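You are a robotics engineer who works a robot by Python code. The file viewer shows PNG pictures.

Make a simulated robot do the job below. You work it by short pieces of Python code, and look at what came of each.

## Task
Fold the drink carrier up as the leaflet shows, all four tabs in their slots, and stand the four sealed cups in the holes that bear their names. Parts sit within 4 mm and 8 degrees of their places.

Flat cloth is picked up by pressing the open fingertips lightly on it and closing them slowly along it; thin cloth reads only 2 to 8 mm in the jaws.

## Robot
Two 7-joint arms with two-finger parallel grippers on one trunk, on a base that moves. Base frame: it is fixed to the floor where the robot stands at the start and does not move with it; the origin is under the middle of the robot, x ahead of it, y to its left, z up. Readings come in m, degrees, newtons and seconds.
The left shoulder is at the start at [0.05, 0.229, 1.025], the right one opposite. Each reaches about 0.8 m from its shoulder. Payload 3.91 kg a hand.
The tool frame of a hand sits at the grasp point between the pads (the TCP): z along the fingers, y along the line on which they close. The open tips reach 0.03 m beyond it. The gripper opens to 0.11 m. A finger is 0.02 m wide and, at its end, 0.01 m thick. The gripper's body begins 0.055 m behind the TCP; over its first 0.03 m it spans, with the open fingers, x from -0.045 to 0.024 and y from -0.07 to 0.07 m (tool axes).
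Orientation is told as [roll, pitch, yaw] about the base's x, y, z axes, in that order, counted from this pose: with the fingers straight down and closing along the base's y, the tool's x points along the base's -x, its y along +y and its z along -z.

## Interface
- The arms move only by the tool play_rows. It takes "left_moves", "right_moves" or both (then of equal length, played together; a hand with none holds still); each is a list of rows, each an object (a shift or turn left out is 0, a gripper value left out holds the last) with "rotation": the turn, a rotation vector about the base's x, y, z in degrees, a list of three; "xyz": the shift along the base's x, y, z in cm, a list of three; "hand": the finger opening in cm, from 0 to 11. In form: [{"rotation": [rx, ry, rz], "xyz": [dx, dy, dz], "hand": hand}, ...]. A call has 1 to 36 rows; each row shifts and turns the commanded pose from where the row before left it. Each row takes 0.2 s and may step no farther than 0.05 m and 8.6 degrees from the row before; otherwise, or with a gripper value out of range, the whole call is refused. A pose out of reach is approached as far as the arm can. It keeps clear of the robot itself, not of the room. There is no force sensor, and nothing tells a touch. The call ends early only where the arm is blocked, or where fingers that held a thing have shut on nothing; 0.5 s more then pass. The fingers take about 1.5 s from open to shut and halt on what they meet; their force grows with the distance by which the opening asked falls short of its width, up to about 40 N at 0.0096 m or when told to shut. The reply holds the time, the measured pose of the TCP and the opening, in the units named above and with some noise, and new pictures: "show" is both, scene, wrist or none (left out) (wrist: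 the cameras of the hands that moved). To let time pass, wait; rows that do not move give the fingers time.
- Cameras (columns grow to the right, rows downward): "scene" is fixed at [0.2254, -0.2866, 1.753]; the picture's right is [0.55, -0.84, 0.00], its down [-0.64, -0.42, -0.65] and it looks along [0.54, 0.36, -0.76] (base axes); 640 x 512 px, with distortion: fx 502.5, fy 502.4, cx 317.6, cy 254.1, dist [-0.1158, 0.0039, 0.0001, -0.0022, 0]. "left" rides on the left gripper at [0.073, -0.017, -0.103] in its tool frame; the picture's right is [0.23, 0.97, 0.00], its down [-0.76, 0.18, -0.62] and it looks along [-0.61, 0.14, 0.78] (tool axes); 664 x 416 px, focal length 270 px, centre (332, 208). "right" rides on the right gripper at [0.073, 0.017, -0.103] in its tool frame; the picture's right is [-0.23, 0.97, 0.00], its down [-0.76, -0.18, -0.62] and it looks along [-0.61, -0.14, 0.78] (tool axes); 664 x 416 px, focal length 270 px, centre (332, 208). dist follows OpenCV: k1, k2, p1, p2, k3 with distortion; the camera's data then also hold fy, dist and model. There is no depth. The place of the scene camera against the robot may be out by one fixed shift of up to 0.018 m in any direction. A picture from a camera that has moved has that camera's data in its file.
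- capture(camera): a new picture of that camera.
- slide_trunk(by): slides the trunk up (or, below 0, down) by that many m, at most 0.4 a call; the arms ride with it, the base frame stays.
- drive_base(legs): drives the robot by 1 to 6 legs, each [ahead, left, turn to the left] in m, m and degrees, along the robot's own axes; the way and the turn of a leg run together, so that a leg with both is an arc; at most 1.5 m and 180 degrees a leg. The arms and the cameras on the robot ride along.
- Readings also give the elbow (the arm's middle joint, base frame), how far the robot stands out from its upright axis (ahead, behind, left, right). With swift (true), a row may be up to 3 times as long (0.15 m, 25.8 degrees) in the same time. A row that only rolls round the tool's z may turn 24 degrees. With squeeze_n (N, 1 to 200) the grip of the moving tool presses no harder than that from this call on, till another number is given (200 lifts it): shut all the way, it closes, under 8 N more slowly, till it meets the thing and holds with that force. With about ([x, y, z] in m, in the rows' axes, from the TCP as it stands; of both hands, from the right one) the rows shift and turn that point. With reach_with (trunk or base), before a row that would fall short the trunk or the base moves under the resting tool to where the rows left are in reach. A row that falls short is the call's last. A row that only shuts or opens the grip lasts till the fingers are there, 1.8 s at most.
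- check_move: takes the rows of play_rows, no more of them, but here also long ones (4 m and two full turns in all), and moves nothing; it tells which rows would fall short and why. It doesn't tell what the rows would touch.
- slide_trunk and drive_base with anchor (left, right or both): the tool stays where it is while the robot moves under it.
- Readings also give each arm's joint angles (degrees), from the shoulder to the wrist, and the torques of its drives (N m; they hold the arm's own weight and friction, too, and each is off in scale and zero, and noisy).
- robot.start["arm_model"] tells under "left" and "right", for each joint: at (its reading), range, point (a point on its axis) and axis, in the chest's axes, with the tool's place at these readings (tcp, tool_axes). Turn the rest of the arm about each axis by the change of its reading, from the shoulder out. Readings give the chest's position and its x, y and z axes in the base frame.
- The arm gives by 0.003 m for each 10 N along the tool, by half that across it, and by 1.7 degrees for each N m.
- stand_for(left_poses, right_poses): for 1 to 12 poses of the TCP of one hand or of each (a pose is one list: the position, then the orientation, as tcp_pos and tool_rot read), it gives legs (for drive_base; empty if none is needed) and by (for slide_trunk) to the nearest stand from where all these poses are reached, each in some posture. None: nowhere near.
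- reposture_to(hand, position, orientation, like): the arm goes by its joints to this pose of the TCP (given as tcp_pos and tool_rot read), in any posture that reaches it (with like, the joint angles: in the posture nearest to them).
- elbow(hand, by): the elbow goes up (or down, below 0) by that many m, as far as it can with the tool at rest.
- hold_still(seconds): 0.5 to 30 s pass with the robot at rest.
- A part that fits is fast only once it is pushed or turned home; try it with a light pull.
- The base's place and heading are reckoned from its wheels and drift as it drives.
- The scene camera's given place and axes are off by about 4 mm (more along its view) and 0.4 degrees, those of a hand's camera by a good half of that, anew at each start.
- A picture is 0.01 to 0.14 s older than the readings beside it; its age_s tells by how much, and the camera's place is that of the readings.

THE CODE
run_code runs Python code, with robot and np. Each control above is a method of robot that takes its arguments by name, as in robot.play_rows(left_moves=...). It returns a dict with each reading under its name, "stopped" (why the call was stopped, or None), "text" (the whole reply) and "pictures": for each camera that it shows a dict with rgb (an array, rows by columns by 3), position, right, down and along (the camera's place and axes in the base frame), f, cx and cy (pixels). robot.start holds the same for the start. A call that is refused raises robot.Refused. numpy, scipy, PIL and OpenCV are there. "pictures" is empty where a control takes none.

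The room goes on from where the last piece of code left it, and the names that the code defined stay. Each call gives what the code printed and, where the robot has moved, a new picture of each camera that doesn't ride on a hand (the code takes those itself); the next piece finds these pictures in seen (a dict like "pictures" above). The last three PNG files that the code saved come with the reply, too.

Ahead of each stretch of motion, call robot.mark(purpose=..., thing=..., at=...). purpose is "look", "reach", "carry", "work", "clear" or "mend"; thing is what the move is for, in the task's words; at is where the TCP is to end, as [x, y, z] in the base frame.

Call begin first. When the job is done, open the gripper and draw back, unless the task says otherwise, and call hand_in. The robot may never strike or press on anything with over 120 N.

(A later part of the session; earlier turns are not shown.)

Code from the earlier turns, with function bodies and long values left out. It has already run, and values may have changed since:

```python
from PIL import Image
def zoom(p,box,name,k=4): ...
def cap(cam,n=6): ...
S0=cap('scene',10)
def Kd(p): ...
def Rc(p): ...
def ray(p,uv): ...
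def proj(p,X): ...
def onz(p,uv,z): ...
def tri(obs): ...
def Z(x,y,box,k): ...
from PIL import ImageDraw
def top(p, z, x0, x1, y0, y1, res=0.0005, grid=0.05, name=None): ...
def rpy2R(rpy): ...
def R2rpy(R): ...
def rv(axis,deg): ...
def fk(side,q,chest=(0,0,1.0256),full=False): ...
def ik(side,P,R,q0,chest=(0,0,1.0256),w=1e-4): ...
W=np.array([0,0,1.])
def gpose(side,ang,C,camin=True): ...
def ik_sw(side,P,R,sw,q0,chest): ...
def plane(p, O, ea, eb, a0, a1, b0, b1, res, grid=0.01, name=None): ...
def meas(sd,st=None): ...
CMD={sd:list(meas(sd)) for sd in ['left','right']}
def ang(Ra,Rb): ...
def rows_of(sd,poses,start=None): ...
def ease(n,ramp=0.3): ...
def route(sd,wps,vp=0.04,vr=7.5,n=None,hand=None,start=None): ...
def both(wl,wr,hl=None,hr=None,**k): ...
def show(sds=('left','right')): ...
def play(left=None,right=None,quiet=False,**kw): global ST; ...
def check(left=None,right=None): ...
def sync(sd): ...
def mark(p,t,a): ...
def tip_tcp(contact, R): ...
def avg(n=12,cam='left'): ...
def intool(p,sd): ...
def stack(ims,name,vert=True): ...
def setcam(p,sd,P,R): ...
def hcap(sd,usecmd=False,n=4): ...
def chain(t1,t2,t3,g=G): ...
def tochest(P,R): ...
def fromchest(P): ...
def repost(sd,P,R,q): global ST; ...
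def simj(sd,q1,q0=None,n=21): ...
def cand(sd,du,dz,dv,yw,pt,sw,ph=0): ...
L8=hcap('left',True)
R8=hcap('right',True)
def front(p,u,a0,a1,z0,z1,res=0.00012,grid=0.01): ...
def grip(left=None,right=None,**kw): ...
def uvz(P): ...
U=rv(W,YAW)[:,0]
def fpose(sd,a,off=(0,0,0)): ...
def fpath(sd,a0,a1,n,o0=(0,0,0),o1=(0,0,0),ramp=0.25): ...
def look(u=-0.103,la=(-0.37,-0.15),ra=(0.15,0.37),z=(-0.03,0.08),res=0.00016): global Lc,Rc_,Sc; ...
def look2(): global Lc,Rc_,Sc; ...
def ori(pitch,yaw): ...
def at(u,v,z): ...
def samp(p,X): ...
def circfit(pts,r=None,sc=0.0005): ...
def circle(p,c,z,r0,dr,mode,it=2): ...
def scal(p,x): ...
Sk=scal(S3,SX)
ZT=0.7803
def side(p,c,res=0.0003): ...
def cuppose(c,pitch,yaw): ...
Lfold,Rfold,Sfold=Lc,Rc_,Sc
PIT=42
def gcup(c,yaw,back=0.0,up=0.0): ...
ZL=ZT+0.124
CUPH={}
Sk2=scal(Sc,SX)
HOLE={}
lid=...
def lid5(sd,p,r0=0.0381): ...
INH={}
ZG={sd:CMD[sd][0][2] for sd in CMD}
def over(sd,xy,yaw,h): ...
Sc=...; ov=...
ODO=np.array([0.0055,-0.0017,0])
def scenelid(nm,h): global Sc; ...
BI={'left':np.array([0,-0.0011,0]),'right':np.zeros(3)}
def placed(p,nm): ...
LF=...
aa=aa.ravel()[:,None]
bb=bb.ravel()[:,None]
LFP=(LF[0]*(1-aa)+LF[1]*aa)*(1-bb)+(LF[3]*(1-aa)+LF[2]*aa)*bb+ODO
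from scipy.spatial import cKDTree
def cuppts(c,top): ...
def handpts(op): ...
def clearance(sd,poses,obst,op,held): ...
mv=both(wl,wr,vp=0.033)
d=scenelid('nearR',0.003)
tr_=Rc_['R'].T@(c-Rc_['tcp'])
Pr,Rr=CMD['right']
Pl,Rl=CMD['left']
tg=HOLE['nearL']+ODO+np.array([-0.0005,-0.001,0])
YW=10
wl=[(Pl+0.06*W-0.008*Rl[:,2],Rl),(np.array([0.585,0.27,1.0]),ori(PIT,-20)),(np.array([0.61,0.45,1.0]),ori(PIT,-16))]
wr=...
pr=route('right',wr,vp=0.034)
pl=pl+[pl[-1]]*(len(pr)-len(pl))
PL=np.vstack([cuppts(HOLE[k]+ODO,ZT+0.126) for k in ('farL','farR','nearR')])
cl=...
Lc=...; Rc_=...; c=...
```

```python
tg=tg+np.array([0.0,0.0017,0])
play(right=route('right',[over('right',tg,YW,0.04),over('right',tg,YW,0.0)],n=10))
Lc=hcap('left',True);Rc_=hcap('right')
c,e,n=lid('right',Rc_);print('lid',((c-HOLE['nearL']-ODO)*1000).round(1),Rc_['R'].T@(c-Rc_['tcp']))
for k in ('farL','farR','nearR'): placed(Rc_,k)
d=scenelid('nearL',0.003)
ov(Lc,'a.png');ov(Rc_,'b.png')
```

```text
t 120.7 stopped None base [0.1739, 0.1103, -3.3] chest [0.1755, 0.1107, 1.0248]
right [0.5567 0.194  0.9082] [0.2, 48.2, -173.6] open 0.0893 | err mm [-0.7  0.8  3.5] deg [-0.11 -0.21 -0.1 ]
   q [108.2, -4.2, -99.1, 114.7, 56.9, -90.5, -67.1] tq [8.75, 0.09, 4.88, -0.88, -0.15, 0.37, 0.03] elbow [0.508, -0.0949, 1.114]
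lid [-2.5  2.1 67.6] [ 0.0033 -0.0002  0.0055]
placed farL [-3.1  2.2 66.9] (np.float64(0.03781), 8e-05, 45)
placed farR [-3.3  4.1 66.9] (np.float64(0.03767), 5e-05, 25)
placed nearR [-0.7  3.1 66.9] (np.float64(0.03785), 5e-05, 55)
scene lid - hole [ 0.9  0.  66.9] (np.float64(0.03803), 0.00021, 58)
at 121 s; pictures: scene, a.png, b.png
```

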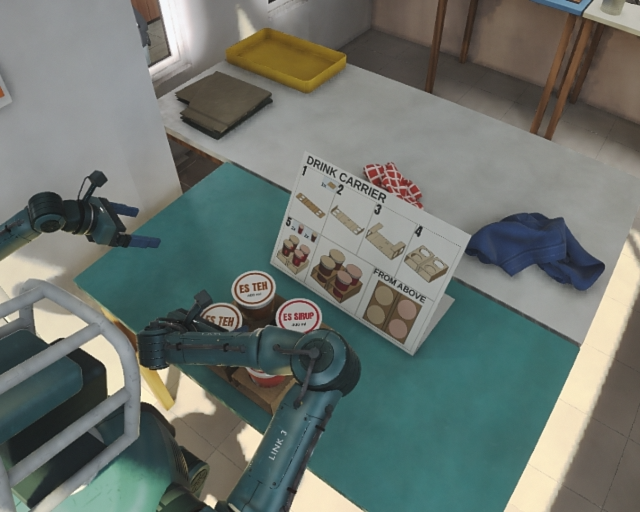

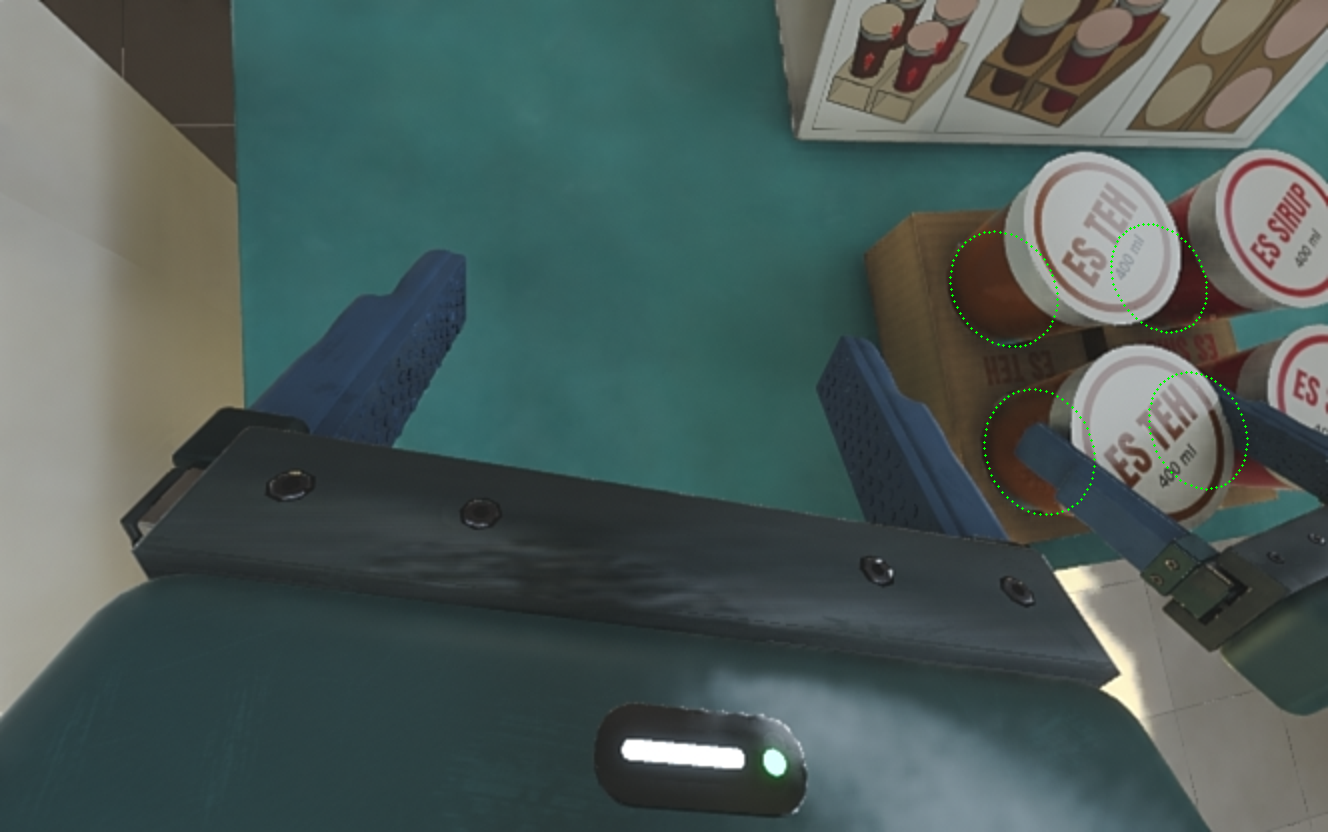

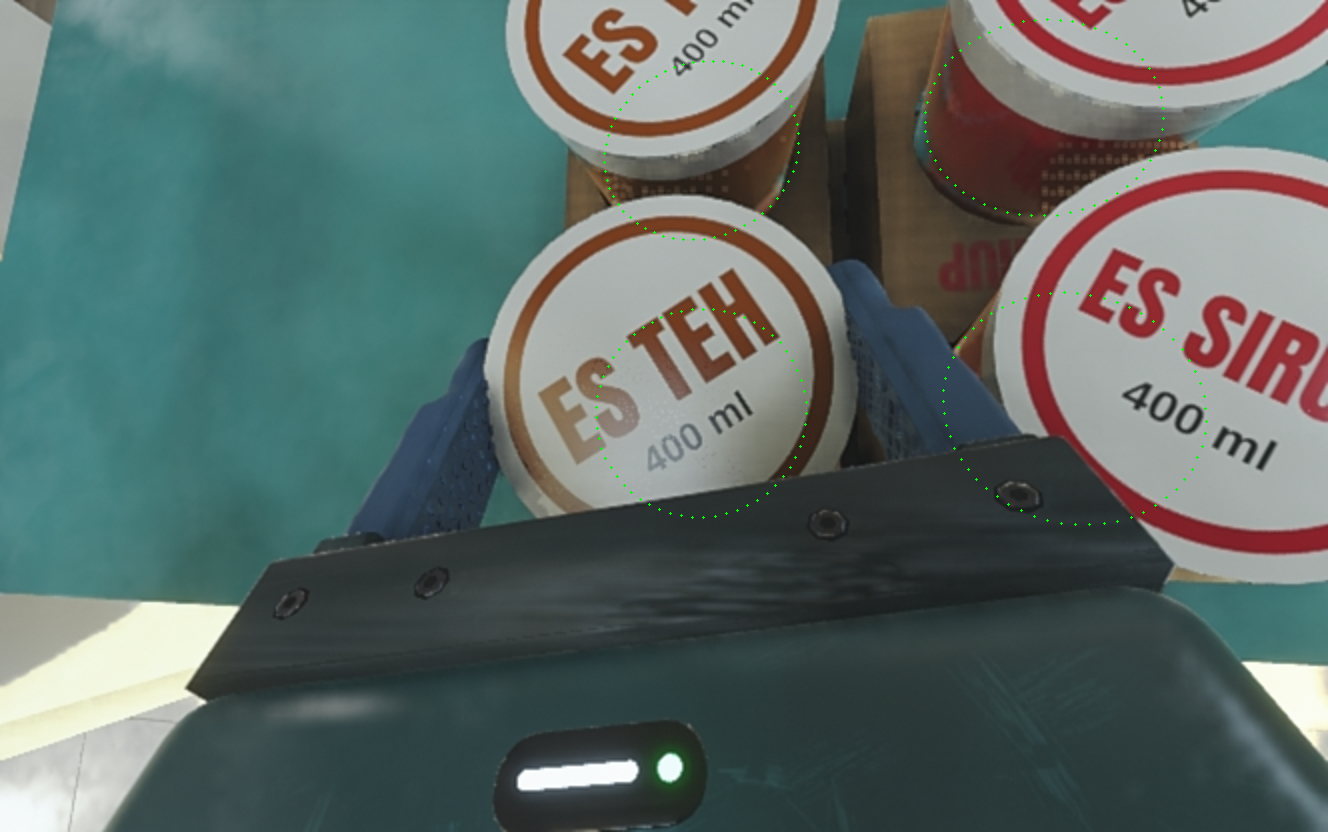

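```python
Pend=np.array([0.62,-0.21,1.01])
mark('clear','ES TEH cup',Pend)
grip(right=10.1,quiet=True)
Pr,Rr=CMD['right']
pr=route('right',[(Pr+0.05*W,Rr),(np.array([0.565,0.152,0.985]),Rr)],vp=0.02)
PL=np.vstack([cuppts(HOLE[k]+ODO,ZT+0.126) for k in HOLE]);print(clearance('right',pr,PL,0.101,False))
play(right=pr,quiet=True)
Rtop=hcap('right',True,8)
play(right=route('right',[(Pend,ori(PIT,12))],hand=11))
for k in HOLE: placed(Rtop,k)
for k in HOLE: scenelid(k,0.003)
b=dict(Rtop);b['rgb']=(255*(Rtop['rgb']/255.)**0.55).astype(np.uint8);zoom(b,(130,0,560,270),'a.png',3.4)
Rc_=hcap('right',True);zoom(Rc_,(0,0,664,416),'b.png',2)
zoom(Sc,(175,255,355,425),'c.png',7)
```

```text
[7, 5, 9, 22, 34, 44, 49, 51]
t 126.4 stopped None base [0.1739, 0.1104, -3.3] chest [0.1749, 0.1103, 1.0252]
right [ 0.6189 -0.2101  1.0107] [-0.8, 48.1, -172.4] open 0.11 | err mm [-1.1 -0.1  0.7] deg [ 0.54 -0.02 -0.16]
   q [109.7, 79.4, -87.2, 126.6, 76.9, -67.1, -139.4] tq [7.43, -2.43, 6.09, -1.68, -0.45, 0.51, 0.02] elbow [0.266, -0.4255, 1.0533]
placed farL [-0.1  1.5 66.9] (np.float64(0.03812), 1e-05, 90)
placed farR [-0.1  2.3 66.9] (np.float64(0.03818), 2e-05, 87)
placed nearL [ 0.9  0.5 66.9] (np.float64(0.03822), 0.00016, 68)
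placed nearR [ 1.1  1.3 66.9] (np.float64(0.03851), 0.00032, 34)
scene lid - hole [ 1.1 -0.4 66.9] (np.float64(0.03839), 0.0002, 90)
scene lid - hole [ 0.5 -0.2 66.9] (np.float64(0.03842), 1e-05, 90)
scene lid - hole [ 1.1 -1.1 66.9] (np.float64(0.0384), 0.00016, 90)
scene lid - hole [ 1.2 -0.7 66.9] (np.float64(0.0384), 0.0001, 90)
at 126 s; pictures: scene, a.png, b.png, c.png
```

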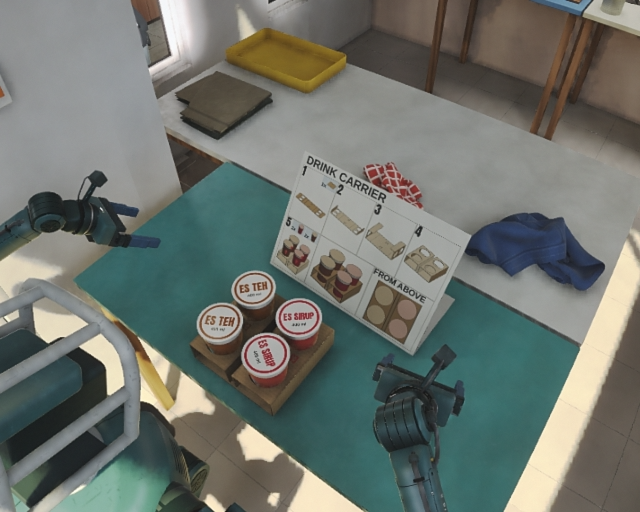

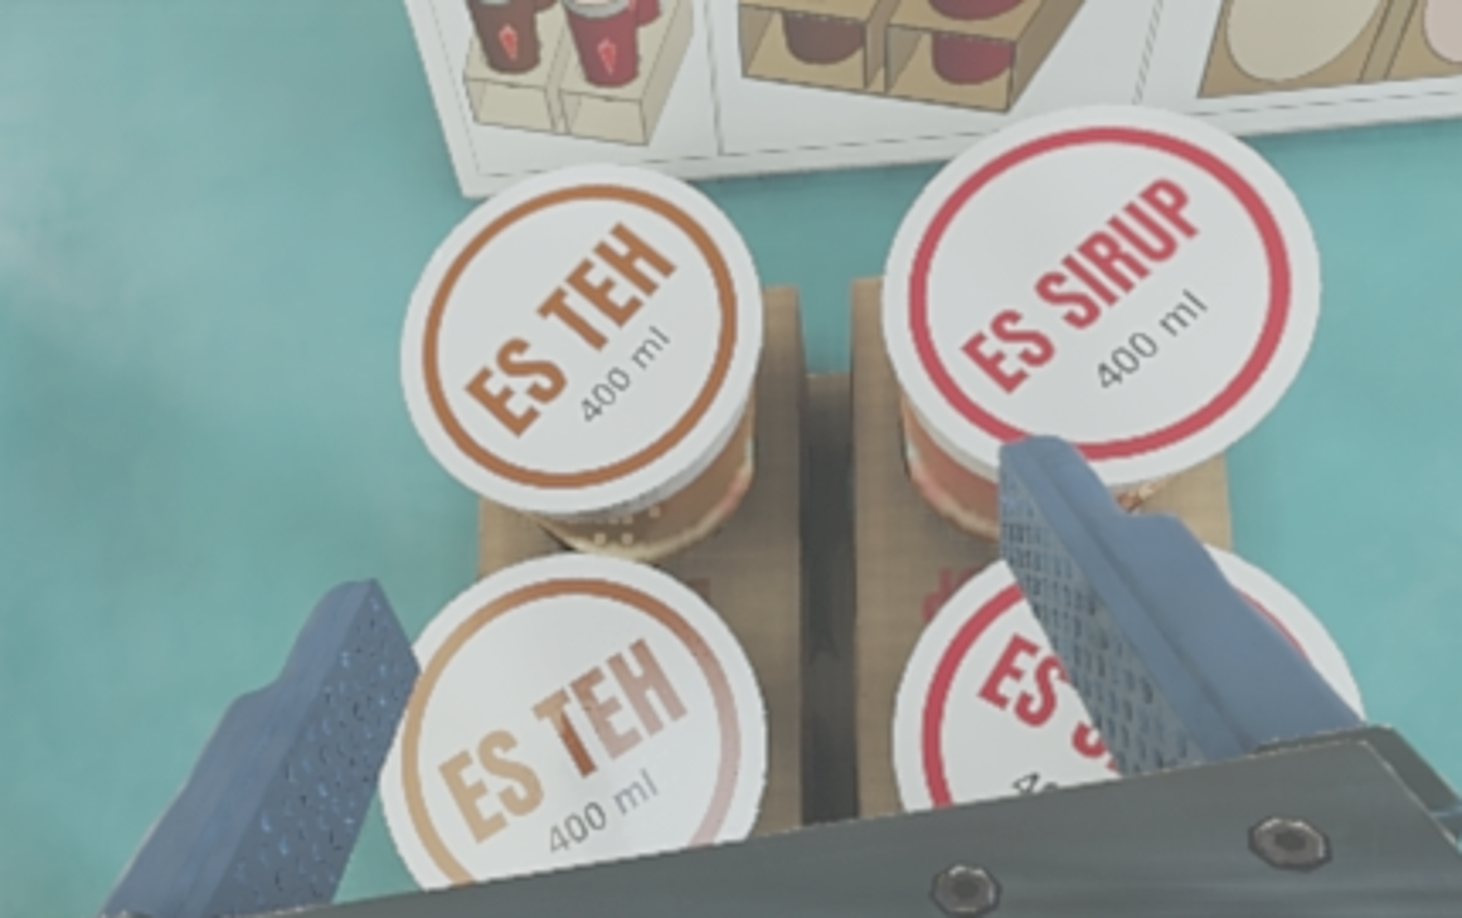

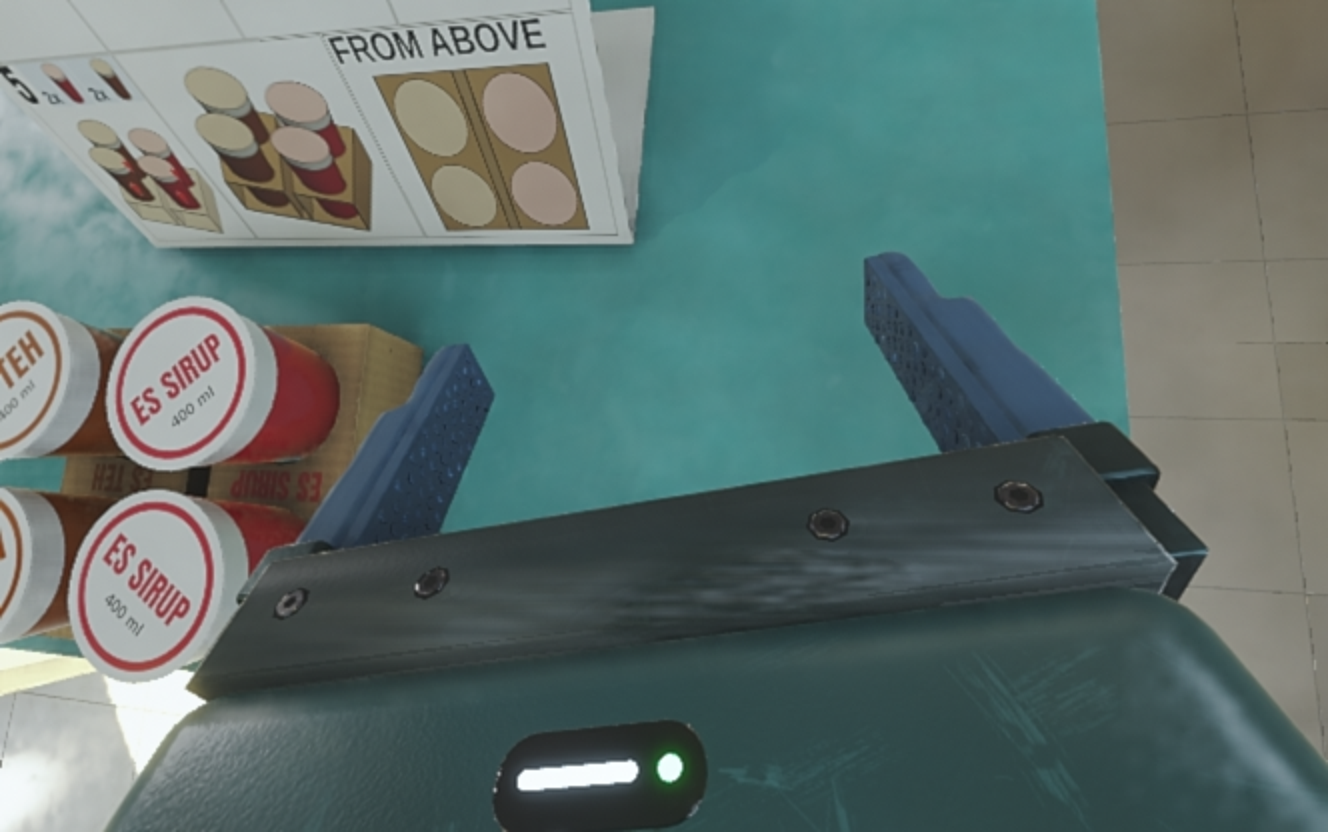

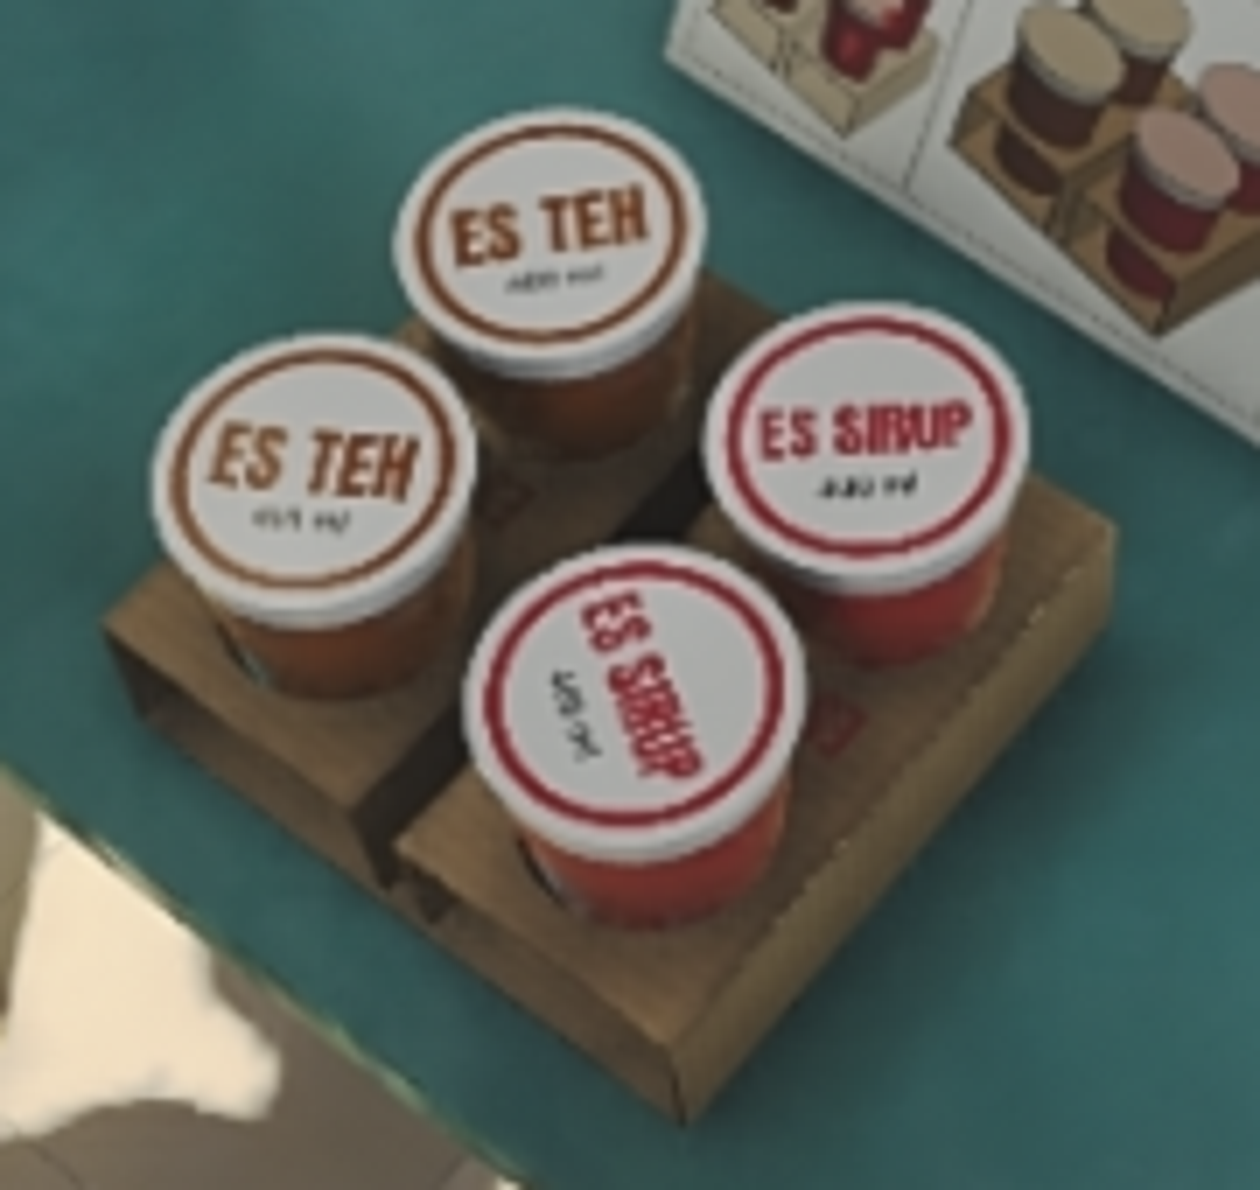

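```python
Sn=cap('scene',14)
def cr(p,box,k=11):
    a=(255*(p['rgb']/255.)**0.6).astype(np.uint8);im=Image.fromarray(a).crop(box);im=im.resize((im.width*k,im.height*k),Image.BICUBIC);d=ImageDraw.Draw(im)
    for x in range(0,im.width,55):
        for y in range(0,im.height,55): d.point([(x,y),(x+1,y),(x,y+1),(x+1,y+1)],fill=(255,255,0))
    return im
stack([cr(Sfold,(210,355,260,410)),cr(Sk2,(210,355,260,410)),cr(Sn,(210,355,260,410))],'a.png',False)
Image.fromarray(np.clip(abs(Sn['rgb'].astype(int)-S0['rgb'])*3,0,255).astype(np.uint8)).save('b.png')
```

```text
at 126 s; pictures: a.png, b.png
```

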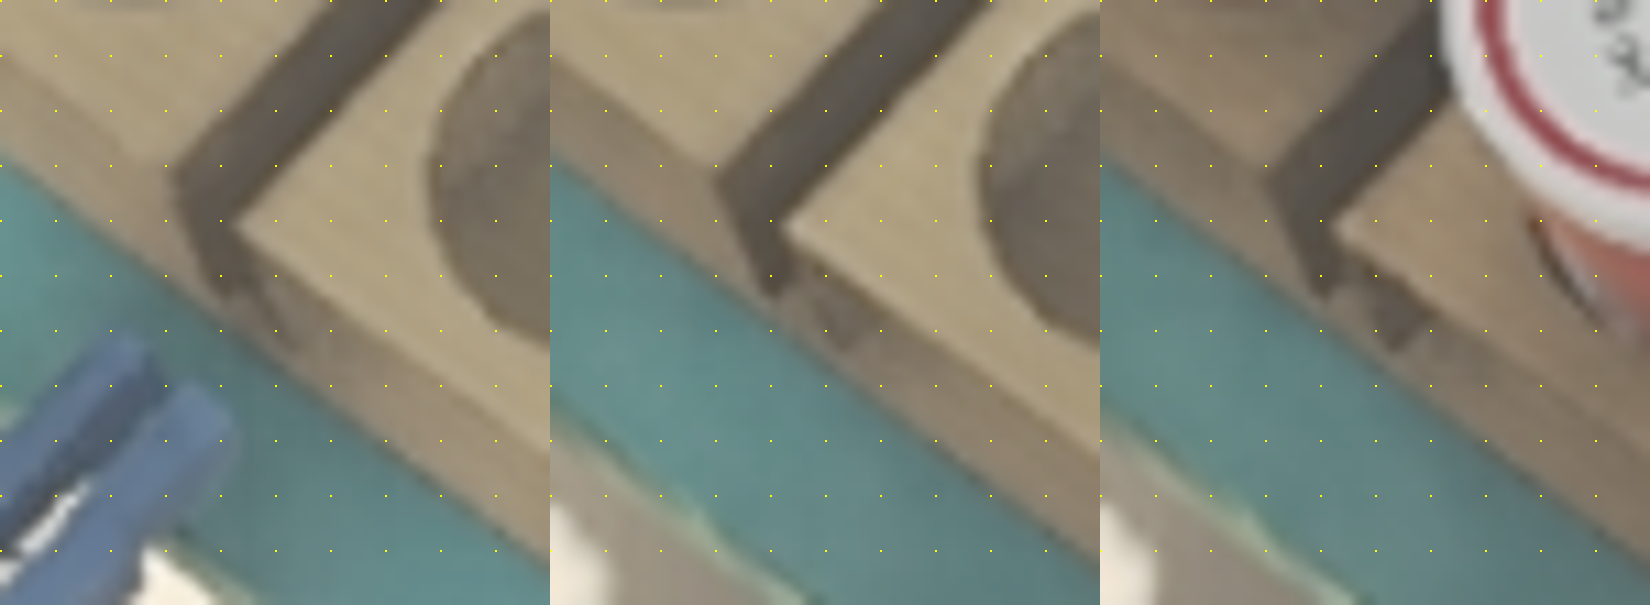

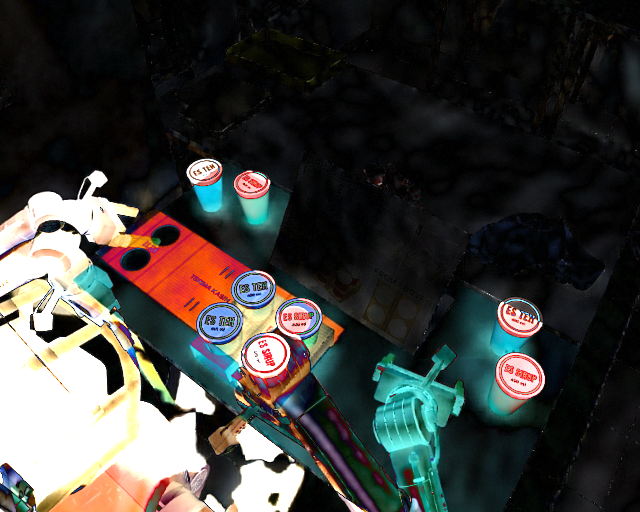

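Request:
hand_in()

```text
Handed in.
```

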